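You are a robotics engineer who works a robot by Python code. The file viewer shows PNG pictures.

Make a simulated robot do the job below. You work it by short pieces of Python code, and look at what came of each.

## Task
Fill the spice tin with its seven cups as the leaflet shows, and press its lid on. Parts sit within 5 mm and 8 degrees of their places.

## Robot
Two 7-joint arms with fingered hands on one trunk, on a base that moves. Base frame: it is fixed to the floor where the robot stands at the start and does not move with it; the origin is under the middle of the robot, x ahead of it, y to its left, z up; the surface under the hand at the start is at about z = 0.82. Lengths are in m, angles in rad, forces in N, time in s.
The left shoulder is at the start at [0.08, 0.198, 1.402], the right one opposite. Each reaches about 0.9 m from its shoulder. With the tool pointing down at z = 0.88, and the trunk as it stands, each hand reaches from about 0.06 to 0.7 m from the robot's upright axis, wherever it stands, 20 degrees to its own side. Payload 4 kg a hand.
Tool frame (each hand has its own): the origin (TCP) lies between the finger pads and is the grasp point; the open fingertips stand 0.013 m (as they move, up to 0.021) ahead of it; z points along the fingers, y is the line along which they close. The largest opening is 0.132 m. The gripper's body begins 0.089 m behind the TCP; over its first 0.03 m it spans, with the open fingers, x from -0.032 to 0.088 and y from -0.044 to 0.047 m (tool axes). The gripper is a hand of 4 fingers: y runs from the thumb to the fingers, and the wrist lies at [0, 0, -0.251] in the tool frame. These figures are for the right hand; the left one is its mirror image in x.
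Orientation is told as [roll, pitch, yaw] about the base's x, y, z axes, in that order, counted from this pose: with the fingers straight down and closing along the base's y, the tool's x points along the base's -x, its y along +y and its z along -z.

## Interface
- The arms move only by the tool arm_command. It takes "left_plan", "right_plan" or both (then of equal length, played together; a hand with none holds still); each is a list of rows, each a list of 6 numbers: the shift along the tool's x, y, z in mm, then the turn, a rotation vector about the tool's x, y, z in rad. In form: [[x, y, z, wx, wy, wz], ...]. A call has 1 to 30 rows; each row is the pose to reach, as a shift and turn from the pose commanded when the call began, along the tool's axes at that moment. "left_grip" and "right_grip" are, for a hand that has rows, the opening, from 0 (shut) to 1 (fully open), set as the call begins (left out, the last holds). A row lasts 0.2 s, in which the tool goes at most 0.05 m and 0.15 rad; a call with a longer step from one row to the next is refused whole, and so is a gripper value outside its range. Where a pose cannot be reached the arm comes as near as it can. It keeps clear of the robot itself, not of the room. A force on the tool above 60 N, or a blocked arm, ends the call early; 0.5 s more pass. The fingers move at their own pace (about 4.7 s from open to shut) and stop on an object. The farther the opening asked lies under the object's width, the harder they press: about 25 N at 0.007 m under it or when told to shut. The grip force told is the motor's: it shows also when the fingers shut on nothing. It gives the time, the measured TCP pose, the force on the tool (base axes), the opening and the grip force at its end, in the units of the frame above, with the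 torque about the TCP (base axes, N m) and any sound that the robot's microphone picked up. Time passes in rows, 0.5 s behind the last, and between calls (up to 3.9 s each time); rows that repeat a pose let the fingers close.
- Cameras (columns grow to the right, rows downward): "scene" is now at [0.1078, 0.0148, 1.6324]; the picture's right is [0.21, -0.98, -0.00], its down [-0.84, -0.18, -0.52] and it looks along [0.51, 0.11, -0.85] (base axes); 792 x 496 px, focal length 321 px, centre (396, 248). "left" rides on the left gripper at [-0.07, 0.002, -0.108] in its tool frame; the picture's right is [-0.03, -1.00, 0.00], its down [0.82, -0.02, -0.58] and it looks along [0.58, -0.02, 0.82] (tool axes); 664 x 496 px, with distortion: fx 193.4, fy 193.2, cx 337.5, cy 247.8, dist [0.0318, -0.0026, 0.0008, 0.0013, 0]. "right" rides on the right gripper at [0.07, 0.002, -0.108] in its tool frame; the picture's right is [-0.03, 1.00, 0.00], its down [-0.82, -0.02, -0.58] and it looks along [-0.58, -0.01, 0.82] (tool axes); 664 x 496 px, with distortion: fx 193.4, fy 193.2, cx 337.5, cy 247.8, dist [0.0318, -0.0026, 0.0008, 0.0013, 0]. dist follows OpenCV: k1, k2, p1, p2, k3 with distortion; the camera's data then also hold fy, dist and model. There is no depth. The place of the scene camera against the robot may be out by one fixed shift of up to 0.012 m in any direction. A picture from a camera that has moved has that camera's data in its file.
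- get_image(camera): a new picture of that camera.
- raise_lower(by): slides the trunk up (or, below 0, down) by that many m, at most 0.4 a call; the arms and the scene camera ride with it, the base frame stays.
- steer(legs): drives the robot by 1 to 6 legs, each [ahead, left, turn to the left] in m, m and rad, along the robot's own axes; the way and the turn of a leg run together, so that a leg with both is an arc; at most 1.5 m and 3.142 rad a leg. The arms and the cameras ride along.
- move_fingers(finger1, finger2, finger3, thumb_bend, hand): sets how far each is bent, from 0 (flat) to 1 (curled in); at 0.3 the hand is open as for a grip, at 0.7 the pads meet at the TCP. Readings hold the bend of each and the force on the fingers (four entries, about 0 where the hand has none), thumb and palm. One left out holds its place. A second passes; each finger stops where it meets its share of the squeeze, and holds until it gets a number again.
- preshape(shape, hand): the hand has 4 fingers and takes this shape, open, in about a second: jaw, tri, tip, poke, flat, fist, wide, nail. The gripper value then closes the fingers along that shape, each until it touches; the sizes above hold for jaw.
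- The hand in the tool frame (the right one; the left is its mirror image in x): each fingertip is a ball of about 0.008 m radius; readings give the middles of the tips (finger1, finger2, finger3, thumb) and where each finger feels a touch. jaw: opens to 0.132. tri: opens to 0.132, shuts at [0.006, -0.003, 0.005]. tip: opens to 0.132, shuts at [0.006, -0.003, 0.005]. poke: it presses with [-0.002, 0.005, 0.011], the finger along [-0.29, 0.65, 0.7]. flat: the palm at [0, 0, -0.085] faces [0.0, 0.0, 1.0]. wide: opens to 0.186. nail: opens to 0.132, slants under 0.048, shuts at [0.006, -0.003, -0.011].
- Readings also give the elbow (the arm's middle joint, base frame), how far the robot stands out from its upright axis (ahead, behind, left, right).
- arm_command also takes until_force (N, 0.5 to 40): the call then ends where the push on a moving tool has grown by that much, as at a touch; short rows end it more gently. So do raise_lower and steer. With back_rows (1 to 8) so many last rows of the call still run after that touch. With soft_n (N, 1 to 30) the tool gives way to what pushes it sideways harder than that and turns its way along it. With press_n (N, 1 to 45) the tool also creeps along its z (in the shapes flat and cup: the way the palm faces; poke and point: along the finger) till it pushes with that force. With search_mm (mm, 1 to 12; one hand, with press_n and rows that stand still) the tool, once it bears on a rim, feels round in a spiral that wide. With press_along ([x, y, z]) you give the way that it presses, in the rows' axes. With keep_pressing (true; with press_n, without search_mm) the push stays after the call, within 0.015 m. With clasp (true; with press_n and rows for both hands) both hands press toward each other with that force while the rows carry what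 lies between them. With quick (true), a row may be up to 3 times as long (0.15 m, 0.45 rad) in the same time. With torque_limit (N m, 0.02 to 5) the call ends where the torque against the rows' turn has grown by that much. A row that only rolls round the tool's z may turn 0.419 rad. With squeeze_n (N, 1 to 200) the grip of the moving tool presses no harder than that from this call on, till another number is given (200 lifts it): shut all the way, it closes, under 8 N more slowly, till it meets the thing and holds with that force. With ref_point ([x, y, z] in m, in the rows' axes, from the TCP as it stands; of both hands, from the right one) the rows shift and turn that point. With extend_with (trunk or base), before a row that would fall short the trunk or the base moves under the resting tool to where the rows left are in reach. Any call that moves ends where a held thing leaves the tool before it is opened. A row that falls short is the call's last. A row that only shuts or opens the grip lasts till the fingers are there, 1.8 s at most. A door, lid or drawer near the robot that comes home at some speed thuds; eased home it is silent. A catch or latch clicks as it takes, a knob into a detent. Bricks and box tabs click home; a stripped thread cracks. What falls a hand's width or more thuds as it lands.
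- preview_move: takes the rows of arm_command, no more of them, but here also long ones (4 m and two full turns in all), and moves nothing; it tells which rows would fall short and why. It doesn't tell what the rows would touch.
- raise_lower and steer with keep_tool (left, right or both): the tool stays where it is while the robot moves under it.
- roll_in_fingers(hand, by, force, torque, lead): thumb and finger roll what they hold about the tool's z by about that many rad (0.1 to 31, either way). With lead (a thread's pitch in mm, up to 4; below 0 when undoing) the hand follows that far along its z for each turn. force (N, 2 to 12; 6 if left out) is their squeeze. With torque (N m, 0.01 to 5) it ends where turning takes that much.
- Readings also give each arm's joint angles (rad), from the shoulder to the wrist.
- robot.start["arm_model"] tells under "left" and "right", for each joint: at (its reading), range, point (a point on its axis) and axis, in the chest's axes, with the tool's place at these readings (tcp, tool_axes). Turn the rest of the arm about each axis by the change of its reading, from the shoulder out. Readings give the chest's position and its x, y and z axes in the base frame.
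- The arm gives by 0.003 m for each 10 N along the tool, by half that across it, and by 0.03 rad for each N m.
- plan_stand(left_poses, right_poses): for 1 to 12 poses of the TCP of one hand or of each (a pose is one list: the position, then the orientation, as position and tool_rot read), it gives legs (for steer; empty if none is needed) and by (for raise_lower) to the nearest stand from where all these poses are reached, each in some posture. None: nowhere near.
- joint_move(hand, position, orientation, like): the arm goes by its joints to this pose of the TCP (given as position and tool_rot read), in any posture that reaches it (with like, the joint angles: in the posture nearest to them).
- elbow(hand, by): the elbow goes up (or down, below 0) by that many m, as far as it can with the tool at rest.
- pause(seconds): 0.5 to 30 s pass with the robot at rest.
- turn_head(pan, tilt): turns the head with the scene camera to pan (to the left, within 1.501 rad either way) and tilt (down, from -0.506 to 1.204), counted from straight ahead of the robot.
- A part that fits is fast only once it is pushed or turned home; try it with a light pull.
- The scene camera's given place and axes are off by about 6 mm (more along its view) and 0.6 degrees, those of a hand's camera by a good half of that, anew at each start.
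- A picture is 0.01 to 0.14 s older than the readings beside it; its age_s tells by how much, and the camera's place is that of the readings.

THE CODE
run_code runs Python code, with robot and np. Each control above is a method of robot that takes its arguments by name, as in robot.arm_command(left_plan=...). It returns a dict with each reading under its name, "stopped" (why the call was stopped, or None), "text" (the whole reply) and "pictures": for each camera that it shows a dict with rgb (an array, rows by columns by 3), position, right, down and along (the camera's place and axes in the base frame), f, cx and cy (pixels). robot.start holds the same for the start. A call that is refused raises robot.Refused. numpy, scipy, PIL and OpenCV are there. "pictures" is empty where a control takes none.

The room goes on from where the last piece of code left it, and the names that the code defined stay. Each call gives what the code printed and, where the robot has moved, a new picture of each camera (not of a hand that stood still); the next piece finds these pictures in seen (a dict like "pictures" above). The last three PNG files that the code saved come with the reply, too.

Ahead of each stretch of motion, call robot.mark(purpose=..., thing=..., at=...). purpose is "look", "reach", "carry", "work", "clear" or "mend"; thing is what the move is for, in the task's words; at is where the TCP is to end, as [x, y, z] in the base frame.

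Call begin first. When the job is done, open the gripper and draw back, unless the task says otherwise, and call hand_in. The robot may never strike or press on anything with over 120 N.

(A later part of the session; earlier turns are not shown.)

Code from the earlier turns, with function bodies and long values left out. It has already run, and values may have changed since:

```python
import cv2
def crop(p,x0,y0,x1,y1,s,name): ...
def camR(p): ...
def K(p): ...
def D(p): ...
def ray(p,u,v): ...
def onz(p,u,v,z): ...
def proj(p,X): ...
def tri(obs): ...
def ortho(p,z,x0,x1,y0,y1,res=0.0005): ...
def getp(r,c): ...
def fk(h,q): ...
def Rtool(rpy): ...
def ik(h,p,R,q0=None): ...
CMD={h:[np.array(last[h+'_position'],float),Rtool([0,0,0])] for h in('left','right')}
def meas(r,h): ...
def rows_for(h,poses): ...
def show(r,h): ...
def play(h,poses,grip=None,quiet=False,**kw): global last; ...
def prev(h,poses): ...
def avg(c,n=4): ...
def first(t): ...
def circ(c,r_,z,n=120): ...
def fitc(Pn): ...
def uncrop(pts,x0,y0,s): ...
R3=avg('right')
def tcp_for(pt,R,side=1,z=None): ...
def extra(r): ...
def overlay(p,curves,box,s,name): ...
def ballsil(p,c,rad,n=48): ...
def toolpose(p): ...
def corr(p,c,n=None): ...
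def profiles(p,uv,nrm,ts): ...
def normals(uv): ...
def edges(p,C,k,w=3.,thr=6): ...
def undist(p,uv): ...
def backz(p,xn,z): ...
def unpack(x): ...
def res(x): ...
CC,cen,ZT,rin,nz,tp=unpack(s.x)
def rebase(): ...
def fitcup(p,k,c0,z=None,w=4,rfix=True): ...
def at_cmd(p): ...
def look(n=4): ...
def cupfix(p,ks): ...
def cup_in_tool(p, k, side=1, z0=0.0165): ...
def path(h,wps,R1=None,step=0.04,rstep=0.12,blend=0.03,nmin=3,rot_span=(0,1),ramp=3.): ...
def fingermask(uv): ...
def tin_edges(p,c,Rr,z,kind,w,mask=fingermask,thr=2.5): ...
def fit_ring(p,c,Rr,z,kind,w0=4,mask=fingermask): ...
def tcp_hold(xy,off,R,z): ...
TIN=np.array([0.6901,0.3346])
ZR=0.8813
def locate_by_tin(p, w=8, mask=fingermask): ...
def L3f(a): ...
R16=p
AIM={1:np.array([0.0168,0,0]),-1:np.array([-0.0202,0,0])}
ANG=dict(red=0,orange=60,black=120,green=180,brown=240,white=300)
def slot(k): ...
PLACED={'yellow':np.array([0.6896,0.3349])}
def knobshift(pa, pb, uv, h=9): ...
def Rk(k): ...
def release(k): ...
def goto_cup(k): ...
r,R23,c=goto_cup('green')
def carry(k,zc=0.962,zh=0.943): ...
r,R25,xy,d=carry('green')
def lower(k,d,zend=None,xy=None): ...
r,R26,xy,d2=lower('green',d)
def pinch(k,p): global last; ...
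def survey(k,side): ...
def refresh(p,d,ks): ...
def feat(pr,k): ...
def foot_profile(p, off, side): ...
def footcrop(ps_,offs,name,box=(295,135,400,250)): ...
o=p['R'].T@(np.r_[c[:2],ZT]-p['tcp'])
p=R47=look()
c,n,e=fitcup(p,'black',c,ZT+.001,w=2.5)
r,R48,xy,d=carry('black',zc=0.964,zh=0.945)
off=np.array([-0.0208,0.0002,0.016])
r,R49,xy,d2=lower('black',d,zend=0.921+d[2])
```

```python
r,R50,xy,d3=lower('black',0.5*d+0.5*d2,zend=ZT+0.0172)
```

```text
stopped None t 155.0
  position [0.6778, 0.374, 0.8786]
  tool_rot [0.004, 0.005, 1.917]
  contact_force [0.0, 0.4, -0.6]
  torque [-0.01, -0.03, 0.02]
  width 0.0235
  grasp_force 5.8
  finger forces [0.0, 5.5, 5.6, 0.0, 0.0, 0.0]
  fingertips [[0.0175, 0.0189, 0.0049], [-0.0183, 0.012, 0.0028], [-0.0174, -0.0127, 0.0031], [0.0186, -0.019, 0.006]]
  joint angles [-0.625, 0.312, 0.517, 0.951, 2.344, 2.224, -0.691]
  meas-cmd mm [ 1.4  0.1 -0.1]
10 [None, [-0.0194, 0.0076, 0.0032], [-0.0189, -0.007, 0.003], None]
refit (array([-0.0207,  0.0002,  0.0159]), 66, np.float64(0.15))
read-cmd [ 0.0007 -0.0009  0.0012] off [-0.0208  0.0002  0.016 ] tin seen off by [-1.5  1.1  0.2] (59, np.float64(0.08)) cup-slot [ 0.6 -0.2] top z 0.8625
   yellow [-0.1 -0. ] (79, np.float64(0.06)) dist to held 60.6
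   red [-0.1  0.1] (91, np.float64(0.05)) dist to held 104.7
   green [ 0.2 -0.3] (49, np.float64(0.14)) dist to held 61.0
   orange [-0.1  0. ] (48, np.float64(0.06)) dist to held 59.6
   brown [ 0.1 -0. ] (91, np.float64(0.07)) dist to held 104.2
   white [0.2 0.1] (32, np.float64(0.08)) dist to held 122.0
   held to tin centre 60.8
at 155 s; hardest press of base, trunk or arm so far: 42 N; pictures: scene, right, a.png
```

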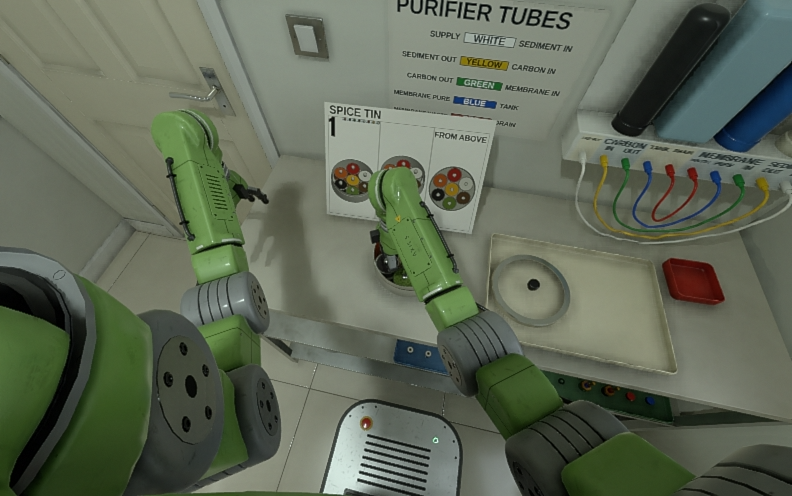

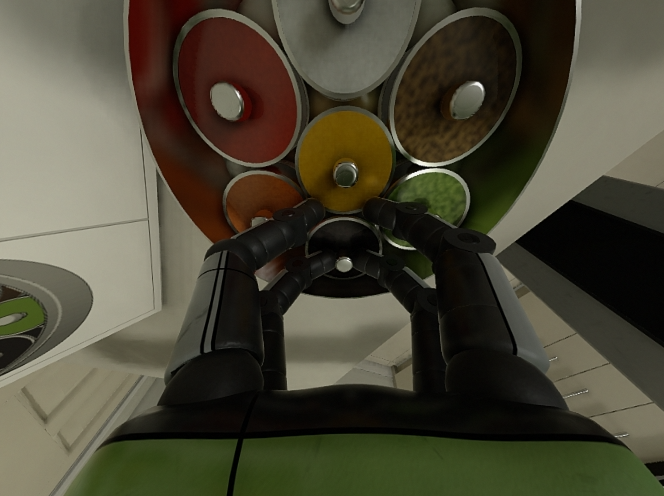

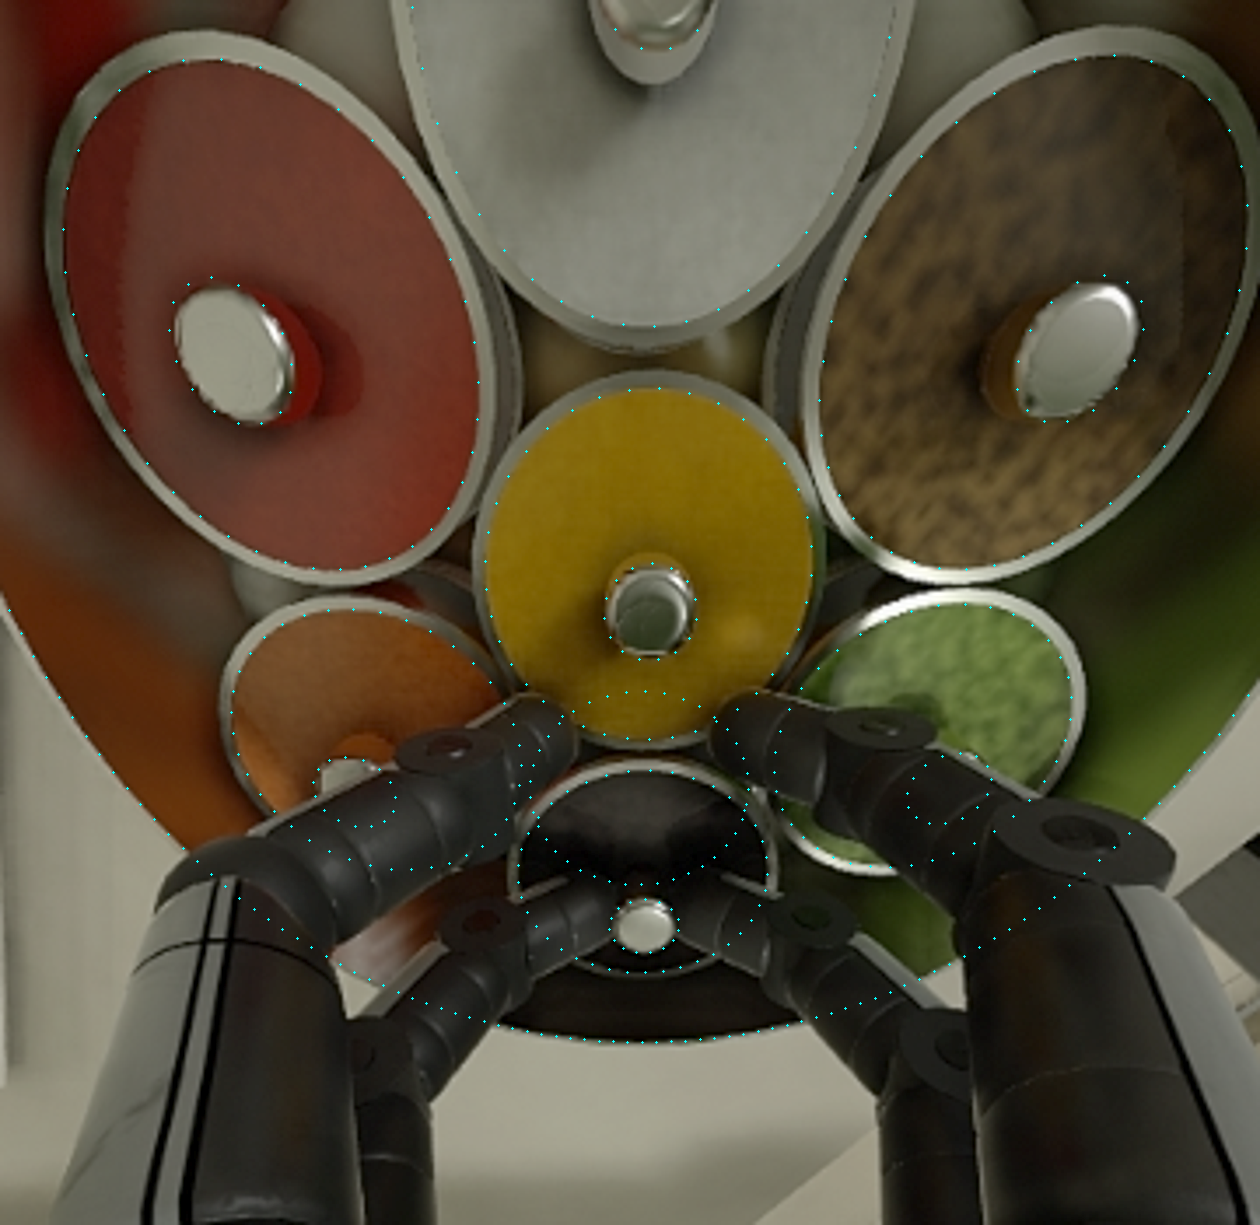

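```python
robot.mark(purpose='clear',thing='black cup',at=L3f(CMD['right'][0]+[0,0,0.04]))
r=last=robot.move_fingers(finger2=0.63,finger3=0.63,hand='right');print(r['stopped'],r['right_finger forces'],r['right_fingertips'])
PLACED['black']=xy
p=R51=look();t=locate_by_tin(p);refresh(p,t[0]-np.r_[TIN,ZR],list(PLACED));print(cup_in_tool(p,'black',-1))
overlay(R16,[],(380,60,664,290),5,'a.png')
overlay(R23,[],(560,140,664,230),10,'b.png')
overlay(R25,[],(0,110,200,300),6,'c.png')
```

```text
None [0.0, 0.1, 0.0, 0.0, 0.0, 0.0] [[0.0175, 0.0189, 0.0049], [-0.0181, 0.0198, 0.0047], [-0.0178, -0.0199, 0.0045], [0.0186, -0.019, 0.006]]
   yellow radius 0.2 angle 120.1
   red radius 60.1 angle -11.2
   green radius 60.6 angle 168.9
   orange radius 60.0 angle 49.5
   brown radius 59.4 angle -131.2
   white radius 61.2 angle -70.5
   black radius 60.1 angle 108.7
(array([-0.0198, -0.0006,  0.0162]), 65, np.float64(0.13))
at 156 s; hardest press of base, trunk or arm so far: 42 N; pictures: scene, a.png, b.png, c.png
```

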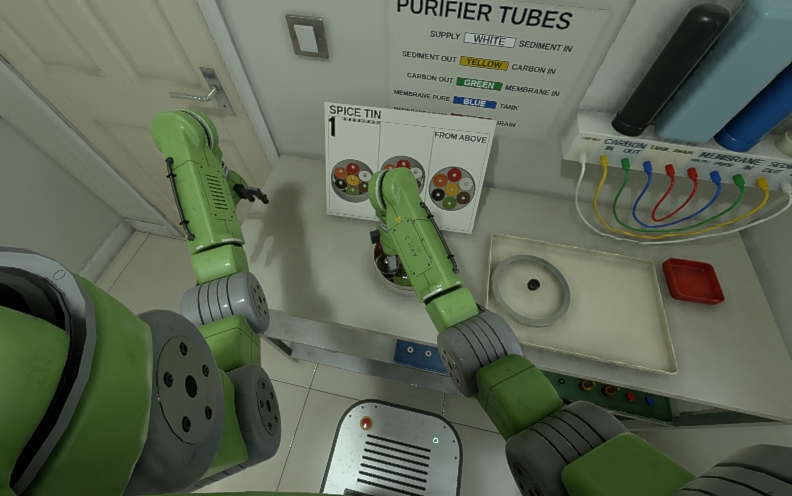

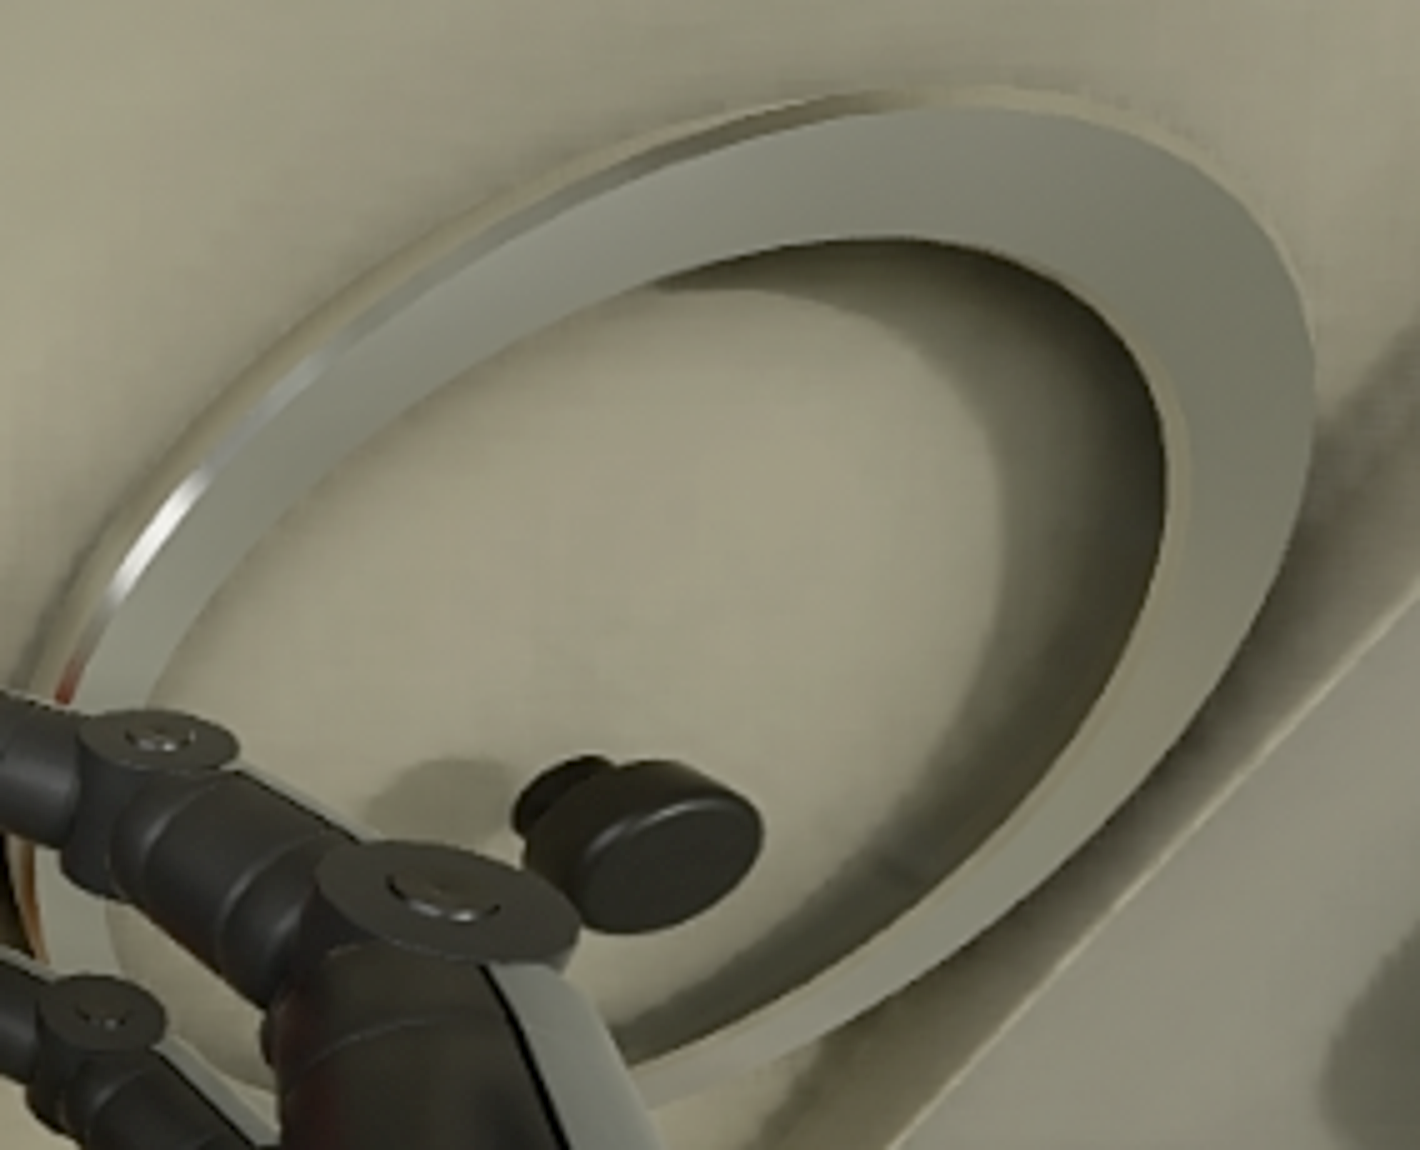

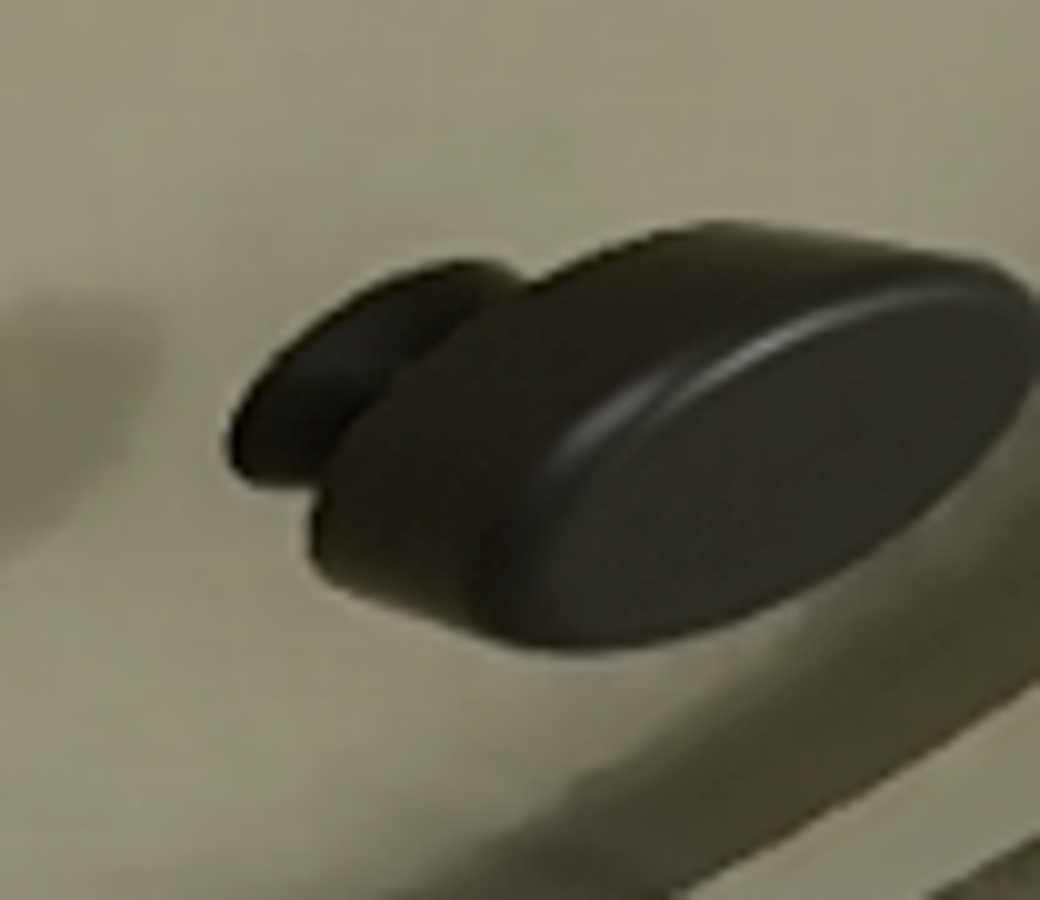

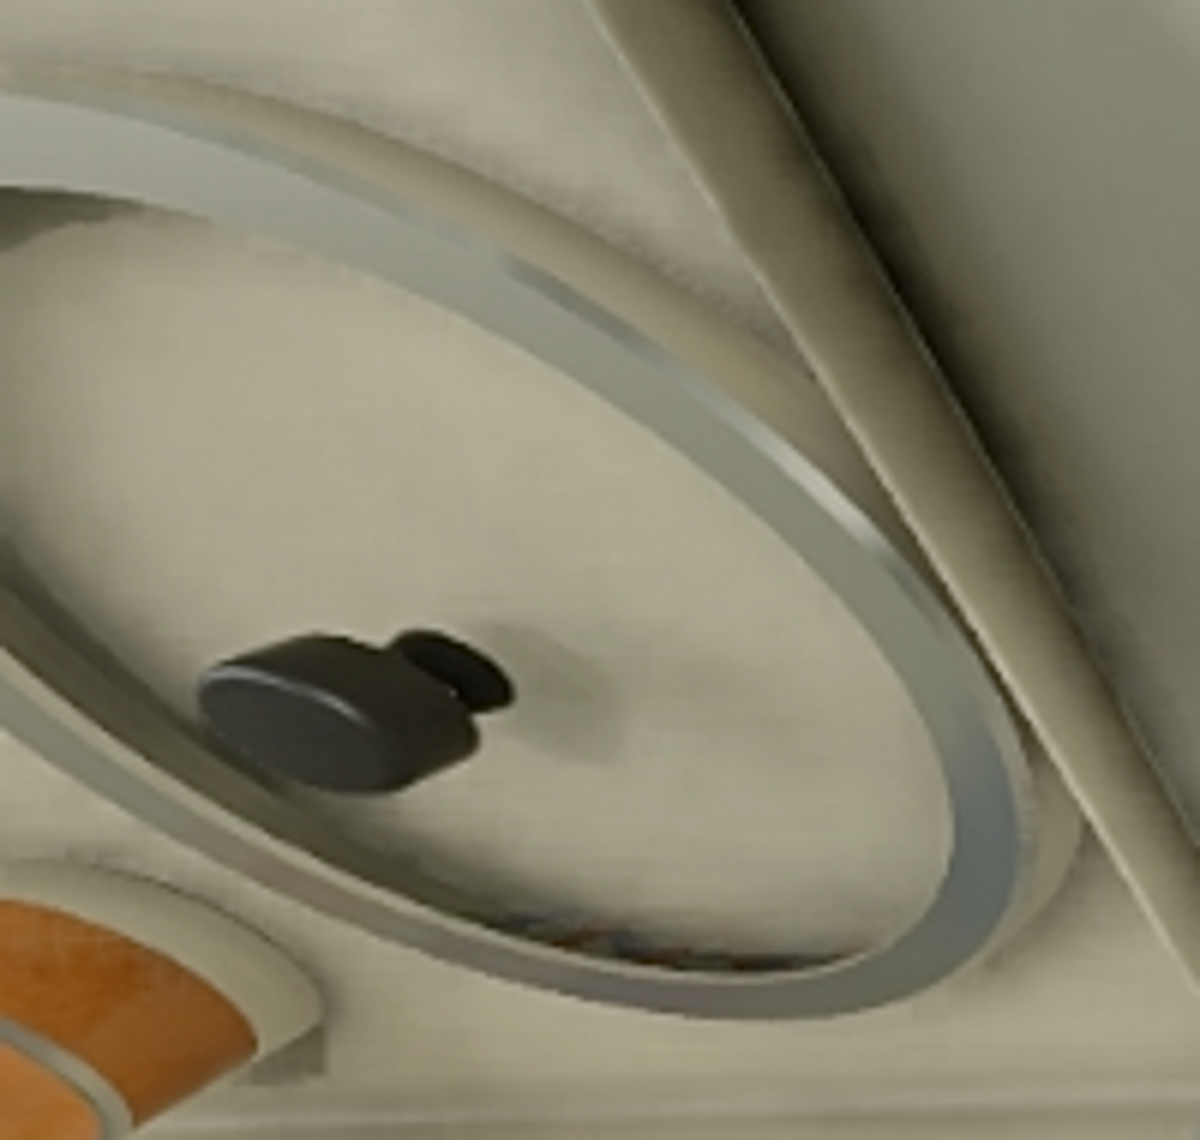

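```python
KT,e=tri([(R16,*uncrop((668,858),380,60,5)),(R25,*uncrop((292,732),0,110,6)),(R23,*uncrop((768,468),560,140,10))]);print('knob top',KT,e)
KF,e=tri([(R16,*uncrop((570,797),380,60,5)),(R25,*uncrop((453,671),0,110,6))]);print('knob foot',KF,e)
oa=uncrop([(75,705),(200,497),(400,315),(640,180),(860,117),(1000,105),(1200,180),(1315,400),(1230,665),(1000,915),(800,1048)],380,60,5)
ob=uncrop([(0,96),(300,175),(600,335),(880,580),(1017,830),(940,985),(780,1020),(500,975),(200,850),(0,728)],0,110,6)
ia=uncrop([(148,703),(280,520),(500,360),(700,265),(880,233),(1060,265),(1190,450),(1140,670),(950,895),(650,1062)],380,60,5)
ib=uncrop([(0,186),(300,247),(600,390),(850,610),(953,820),(900,945),(760,982),(500,945),(200,812),(0,650)],0,110,6)
for z in(0.838,0.842,0.846):
    print(z,'outer',fitc([onz(R16,*q,z) for q in oa]),fitc([onz(R25,*q,z) for q in ob]))
    print(z,'inner',fitc([onz(R16,*q,z) for q in ia]),fitc([onz(R25,*q,z) for q in ib]))
print('foot',fitc([onz(R16,*q,0.823) for q in uncrop([(28,690),(120,520),(300,335),(560,170),(780,98),(980,85)],380,60,5)]+[onz(R25,*q,0.823) for q in uncrop([(100,68),(400,150),(700,290),(1080,830)],0,110,6)]))
print('knob',fitc([onz(R16,*q,KT[2]-.001) for q in uncrop([(763,830),(730,790),(640,812),(572,880),(620,935),(710,900)],380,60,5)]))
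overlay(R26,[],(230,130,470,230),6,'a.png')
overlay(R16,[circ(KT,.014,KT[2]-.001,40),circ(KT,.014,KT[2]-.013,40),circ(KT,.009,KF[2],30)],(470,195,550,260),12,'b.png')
overlay(R3,[],(540,160,664,290),8,'c.png')
```

```text
knob top [0.627  0.0298 0.8618] [np.float64(0.0016465818820346407), np.float64(0.0005419461923110899), np.float64(0.0018804262975583327)]
knob foot [0.6269 0.0312 0.8387] [np.float64(1.5410536055262923e-05), np.float64(1.541053605517233e-05)]
0.838 outer (array([0.6284, 0.0318, 0.0953]), np.float64(0.0005663710979529057)) (array([0.6272, 0.0302, 0.0939]), np.float64(0.0016534503805878537))
0.838 inner (array([0.6267, 0.0324, 0.0814]), np.float64(0.0012848355681483875)) (array([0.6278, 0.0317, 0.0815]), np.float64(0.0024255111719575922))
0.842 outer (array([0.6257, 0.0288, 0.0929]), np.float64(0.0005524839228517736)) (array([0.6263, 0.0363, 0.0921]), np.float64(0.0016218099062915298))
0.842 inner (array([0.624 , 0.0293, 0.0794]), np.float64(0.0012533319524800496)) (array([0.6269, 0.0379, 0.08  ]), np.float64(0.0023790965207449166))
0.846 outer (array([0.623 , 0.0258, 0.0906]), np.float64(0.0005385967480525666)) (array([0.6254, 0.0425, 0.0903]), np.float64(0.0015901694311945963))
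0.846 inner (array([0.6214, 0.0263, 0.0774]), np.float64(0.0012218283365978133)) (array([0.626 , 0.044 , 0.0784]), np.float64(0.0023326818681937284))
foot (array([0.6274, 0.0316, 0.0973]), np.float64(0.0018733697920936127))
knob (array([0.6285, 0.032 , 0.0134]), np.float64(0.0005904773764366968))
at 156 s; hardest press of base, trunk or arm so far: 42 N; pictures: a.png, b.png, c.png
```

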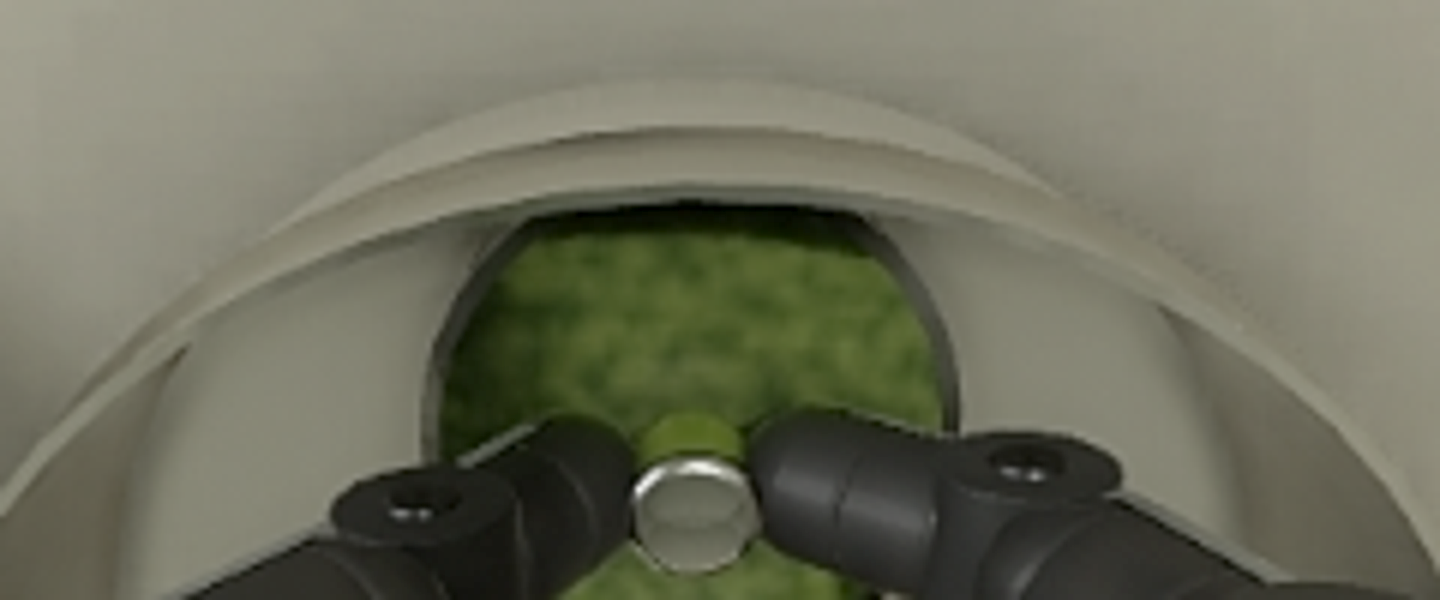

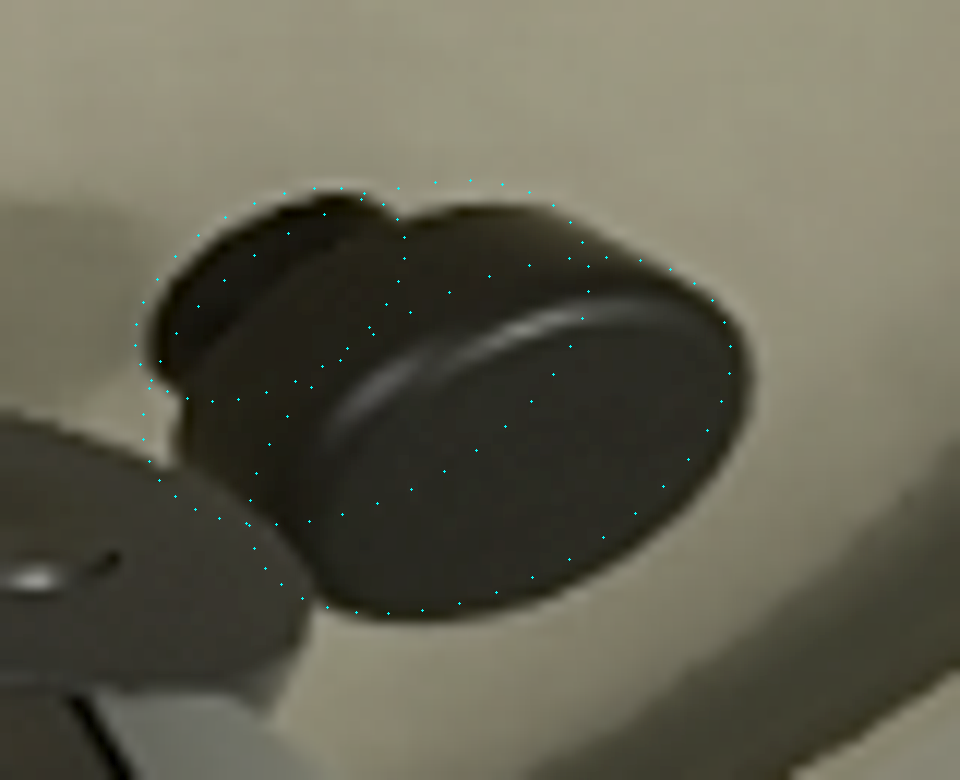

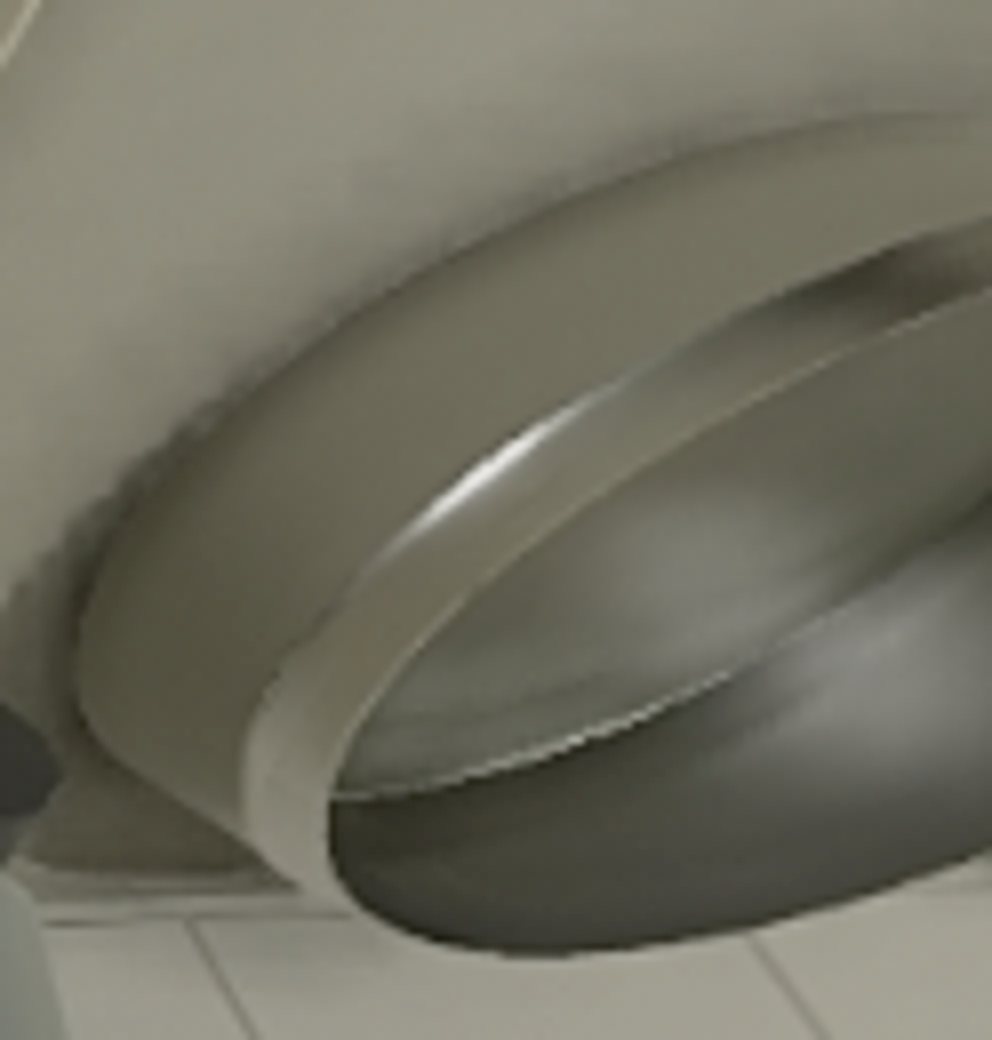

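```python
LID=np.array([0.6275,0.0315]);ZL=0.8387;RL=Rk('black')
p0=CMD['right'][0].copy()
tg=tcp_hold(LID+[-0.0015,0.0012],np.array([0.0167,0.0009,0]),RL,0.888)
ps=path('right',[[p0[0],p0[1],0.93],[tg[0],tg[1],0.93],tg],RL,step=0.036,blend=[(0.026,0.05),(0.08,0.035)],ramp=3)
t=prev('right',ps);assert t.startswith('every'),t
robot.mark(purpose='reach',thing='lid',at=L3f([tg[0],tg[1],0.863]))
r=play('right',ps,grip=0.31);extra(r)
R52=look();S52=avg('scene',6)
overlay(R52,[circ(LID,.0812,ZL,120),circ(LID,.0948,ZL,120),circ(LID,.0138,.861,30)],(170,0,510,320),4,'a.png')
overlay(S52,[],(365,150,485,302),8,'b.png')
```

```text
stopped None t 159.2
  position [0.6227, 0.0494, 0.8901]
  tool_rot [0.002, 0.003, 1.917]
  contact_force [-0.7, 0.6, 0.2]
  torque [-0.02, 0.0, 0.01]
  width 0.0419
  grasp_force 0.1
  finger forces [0.0, 0.0, 0.1, 0.0, 0.1, 0.0]
  fingertips [[0.0187, 0.0282, 0.0048], [-0.0181, 0.0291, 0.0051], [-0.0182, -0.029, 0.0048], [0.0181, -0.029, 0.005]]
  joint angles [0.084, -0.166, 0.915, 1.121, 2.248, 2.374, -1.499]
  meas-cmd mm [1.5 0.7 2.1]
['clock: 159.2', "right joints allow a turn about the tool's z of: [4.712, -1.571]", 'trunk travel left (down, up): [-0.761, 0.079]', 'robot x, y, heading: [0.1749, 0.3667, -0.177]', 'stands out: [0.568, 0.275, 0.546, 0.32]', 'chest position: [0.1771, 0.3649, 1.3516]', 'chest axes: [[0.9842, -0.177, -0.0022], [0.177, 0.9842, -0.0007], [0.0023, 0.0003, 1.0]]', 'head pan, tilt: [0.208, 1.023]', 'hardest press of base, trunk or arm so far: 42 N', 'stops so far: 1']
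at 159 s; hardest press of base, trunk or arm so far: 42 N; pictures: scene, right, a.png, b.png
```

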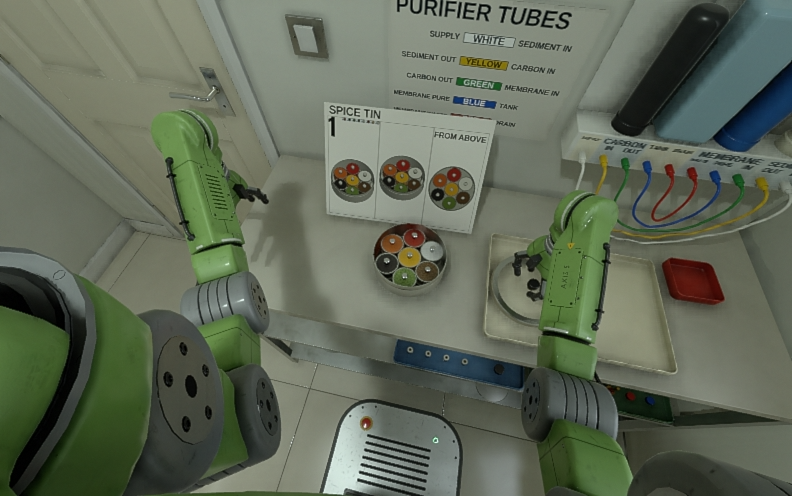

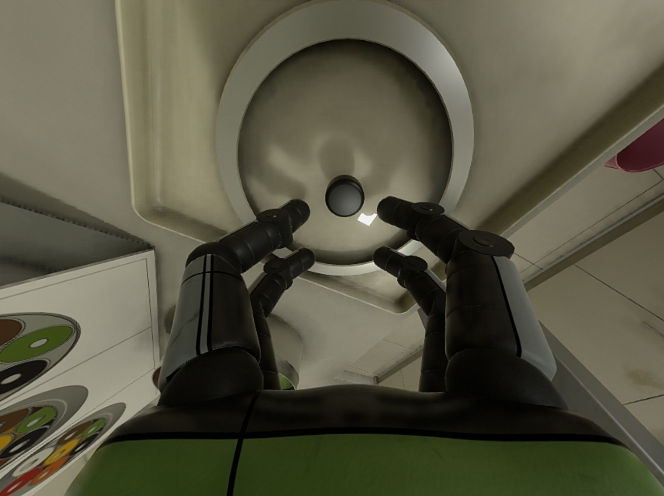

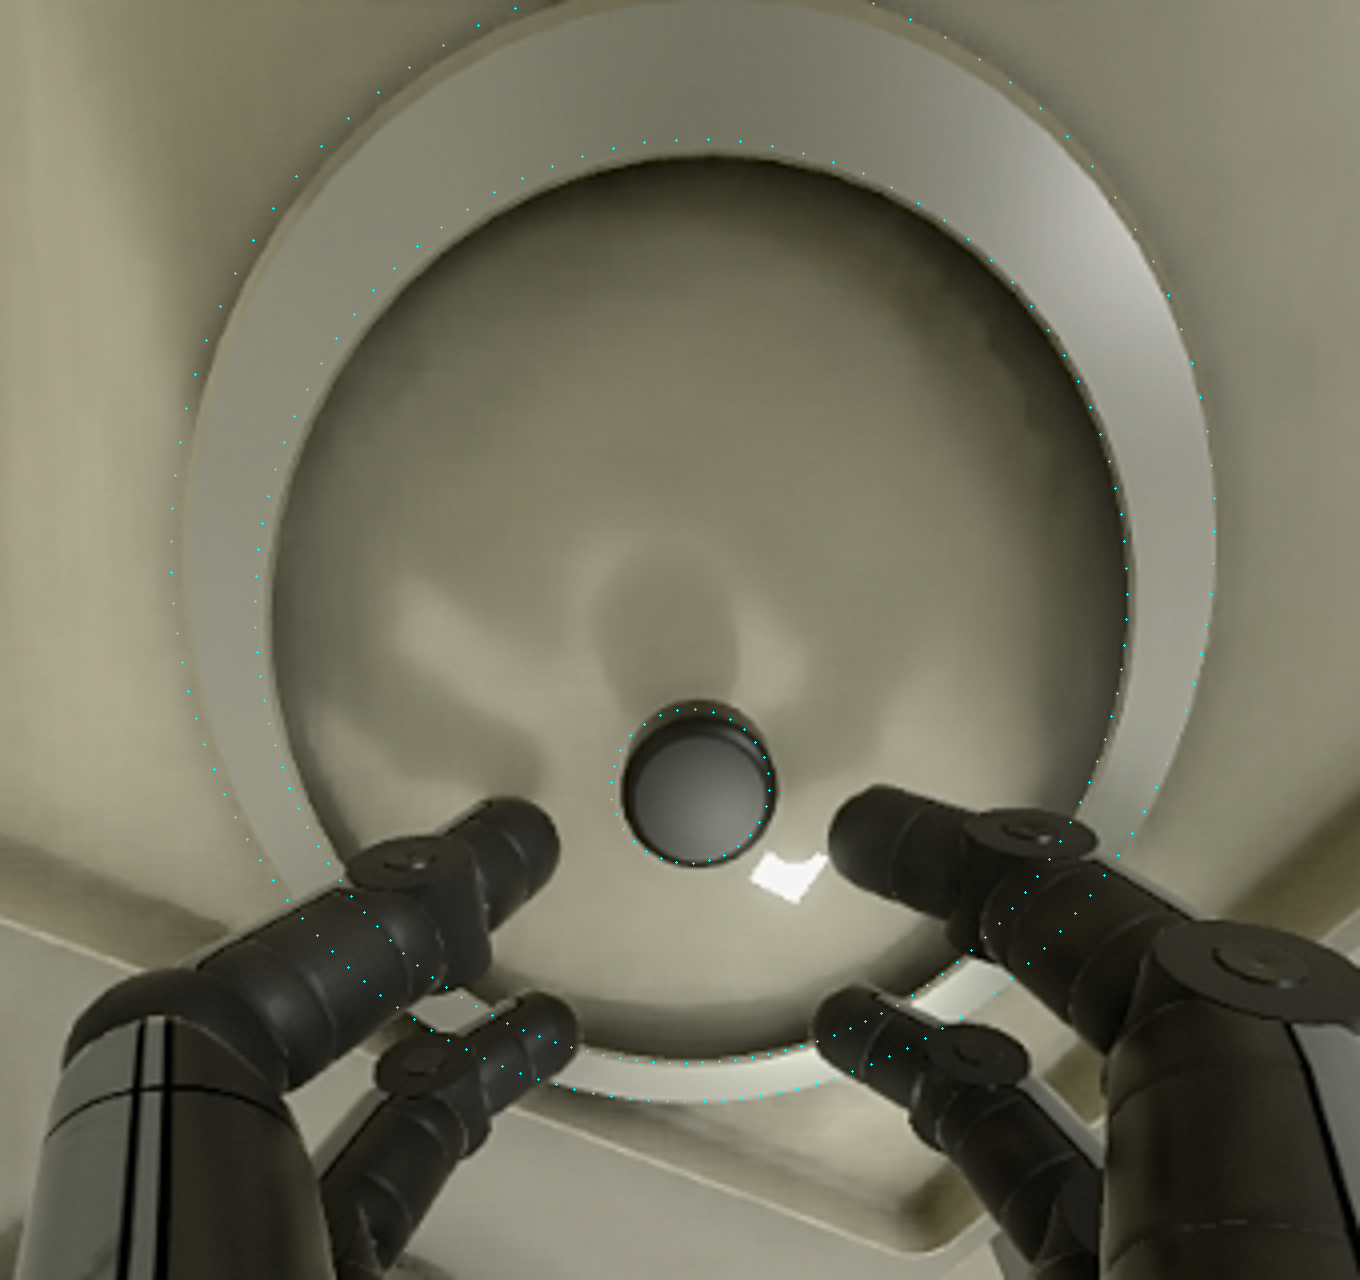

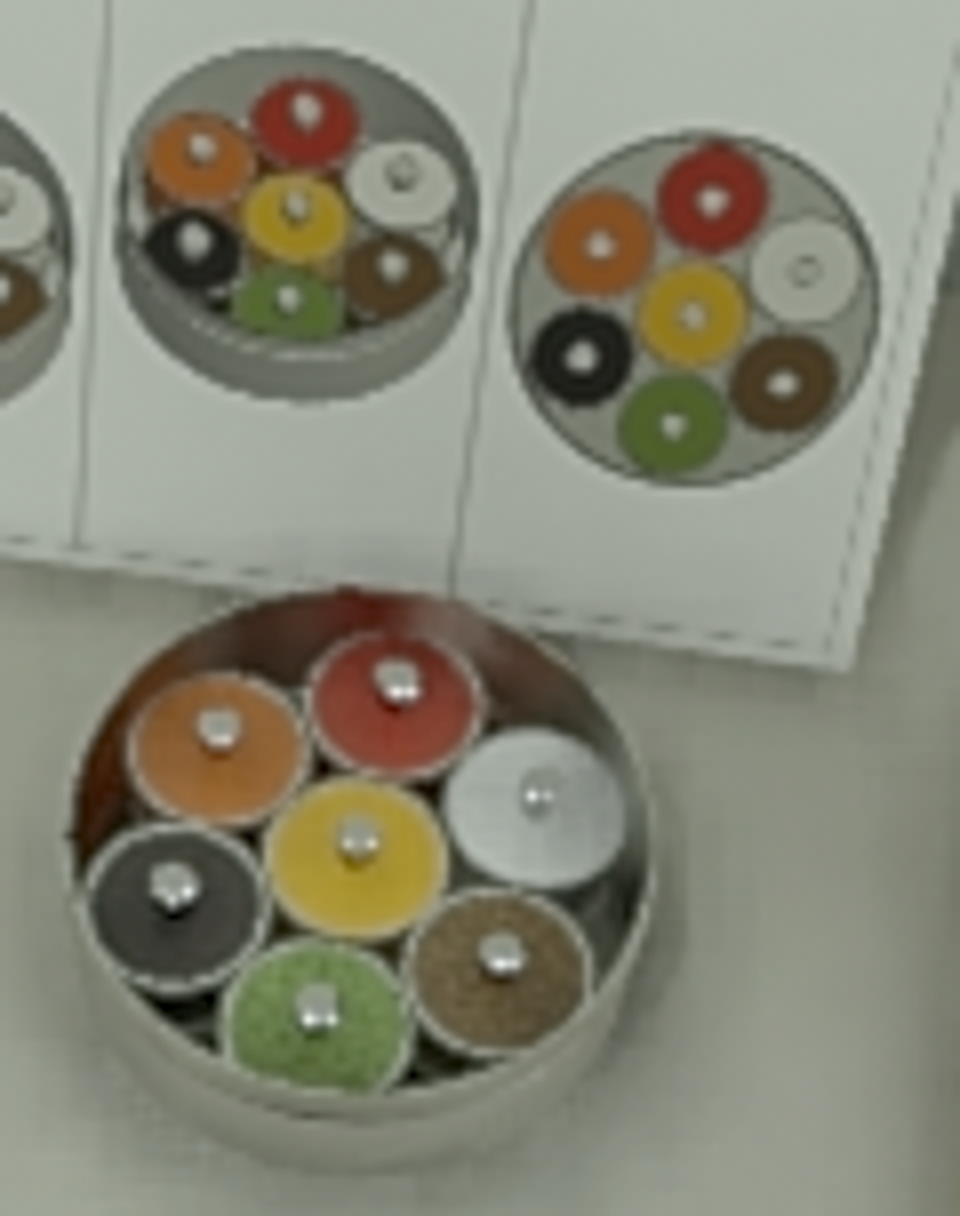

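```python
print(R52['read']-R52['tcp'])
CMD['right'][0][2]+=0.001;R52=at_cmd(R52['raw'])
def lidmask(uv):
    poly=np.array([(180,496),(180,245),(245,210),(283,192),(312,196),(318,262),(300,280),(295,496)],np.float32);poly2=np.array([(520,496),(520,235),(445,198),(380,192),(370,262),(392,280),(400,496)],np.float32)
    return np.array([cv2.pointPolygonTest(poly,(float(u),float(v)),False)<0 and cv2.pointPolygonTest(poly2,(float(u),float(v)),False)<0 for u,v in uv])
ZE=0.8365
f=fit_ring(R52,LID+[-0.0015,0],.081,ZE,'dark',4,lidmask);print(f[:3]);RE=f[0][2]
kc=fitc([onz(R52,*q,0.8603) for q in uncrop([(621,790),(640,843),(697,868),(755,843),(777,790)],170,0,4)]);print(kc)
g=tcp_hold(f[0][:2],np.array([0.0165,0.0009,0]),RL,0.8632);print(g-CMD['right'][0])
assert np.linalg.norm(f[0][:2]-kc[0][:2])<0.0015
r=play('right',path('right',[g+[0,0,.015],g],step=0.01,blend=0.008))
R53=p=look();f=fit_ring(p,f[0][:2],RE,ZE,'dark',4,lidmask);print(f[:3],p['R'].T@(np.r_[f[0][:2],ZE]-p['tcp']))
overlay(p,[circ(f[0],RE,ZE,120),circ(f[0],.0138,.8603,30)],(170,0,510,320),4,'a.png')
```

```text
[ 0.0012 -0.0015  0.0011]
(array([0.6255, 0.0322, 0.0818]), 91, np.float64(0.25))
(array([0.6253, 0.0327, 0.0138]), np.float64(6.189897696974068e-05))
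[-0.0004 -0.0007 -0.0258]
stopped None t 160.2
  position [0.6199, 0.0471, 0.8635]
  tool_rot [0.004, 0.003, 1.917]
  contact_force [0.9, 0.5, 0.9]
  torque [-0.03, 0.0, -0.02]
  width 0.0419
  grasp_force 0.1
  finger forces [0.0, 0.0, 0.0, 0.1, 0.1, 0.1]
  fingertips [[0.0187, 0.0282, 0.0048], [-0.0181, 0.0291, 0.0051], [-0.0182, -0.029, 0.0048], [0.0181, -0.029, 0.005]]
  joint angles [0.084, -0.152, 0.833, 1.131, 2.313, 2.278, -1.435]
  meas-cmd mm [-0.8 -0.9  0.3]
(array([0.627 , 0.0311, 0.0818]), 123, np.float64(0.11)) [ 0.018  -0.0002  0.0267]
at 160 s; hardest press of base, trunk or arm so far: 42 N; pictures: scene, right, a.png
```

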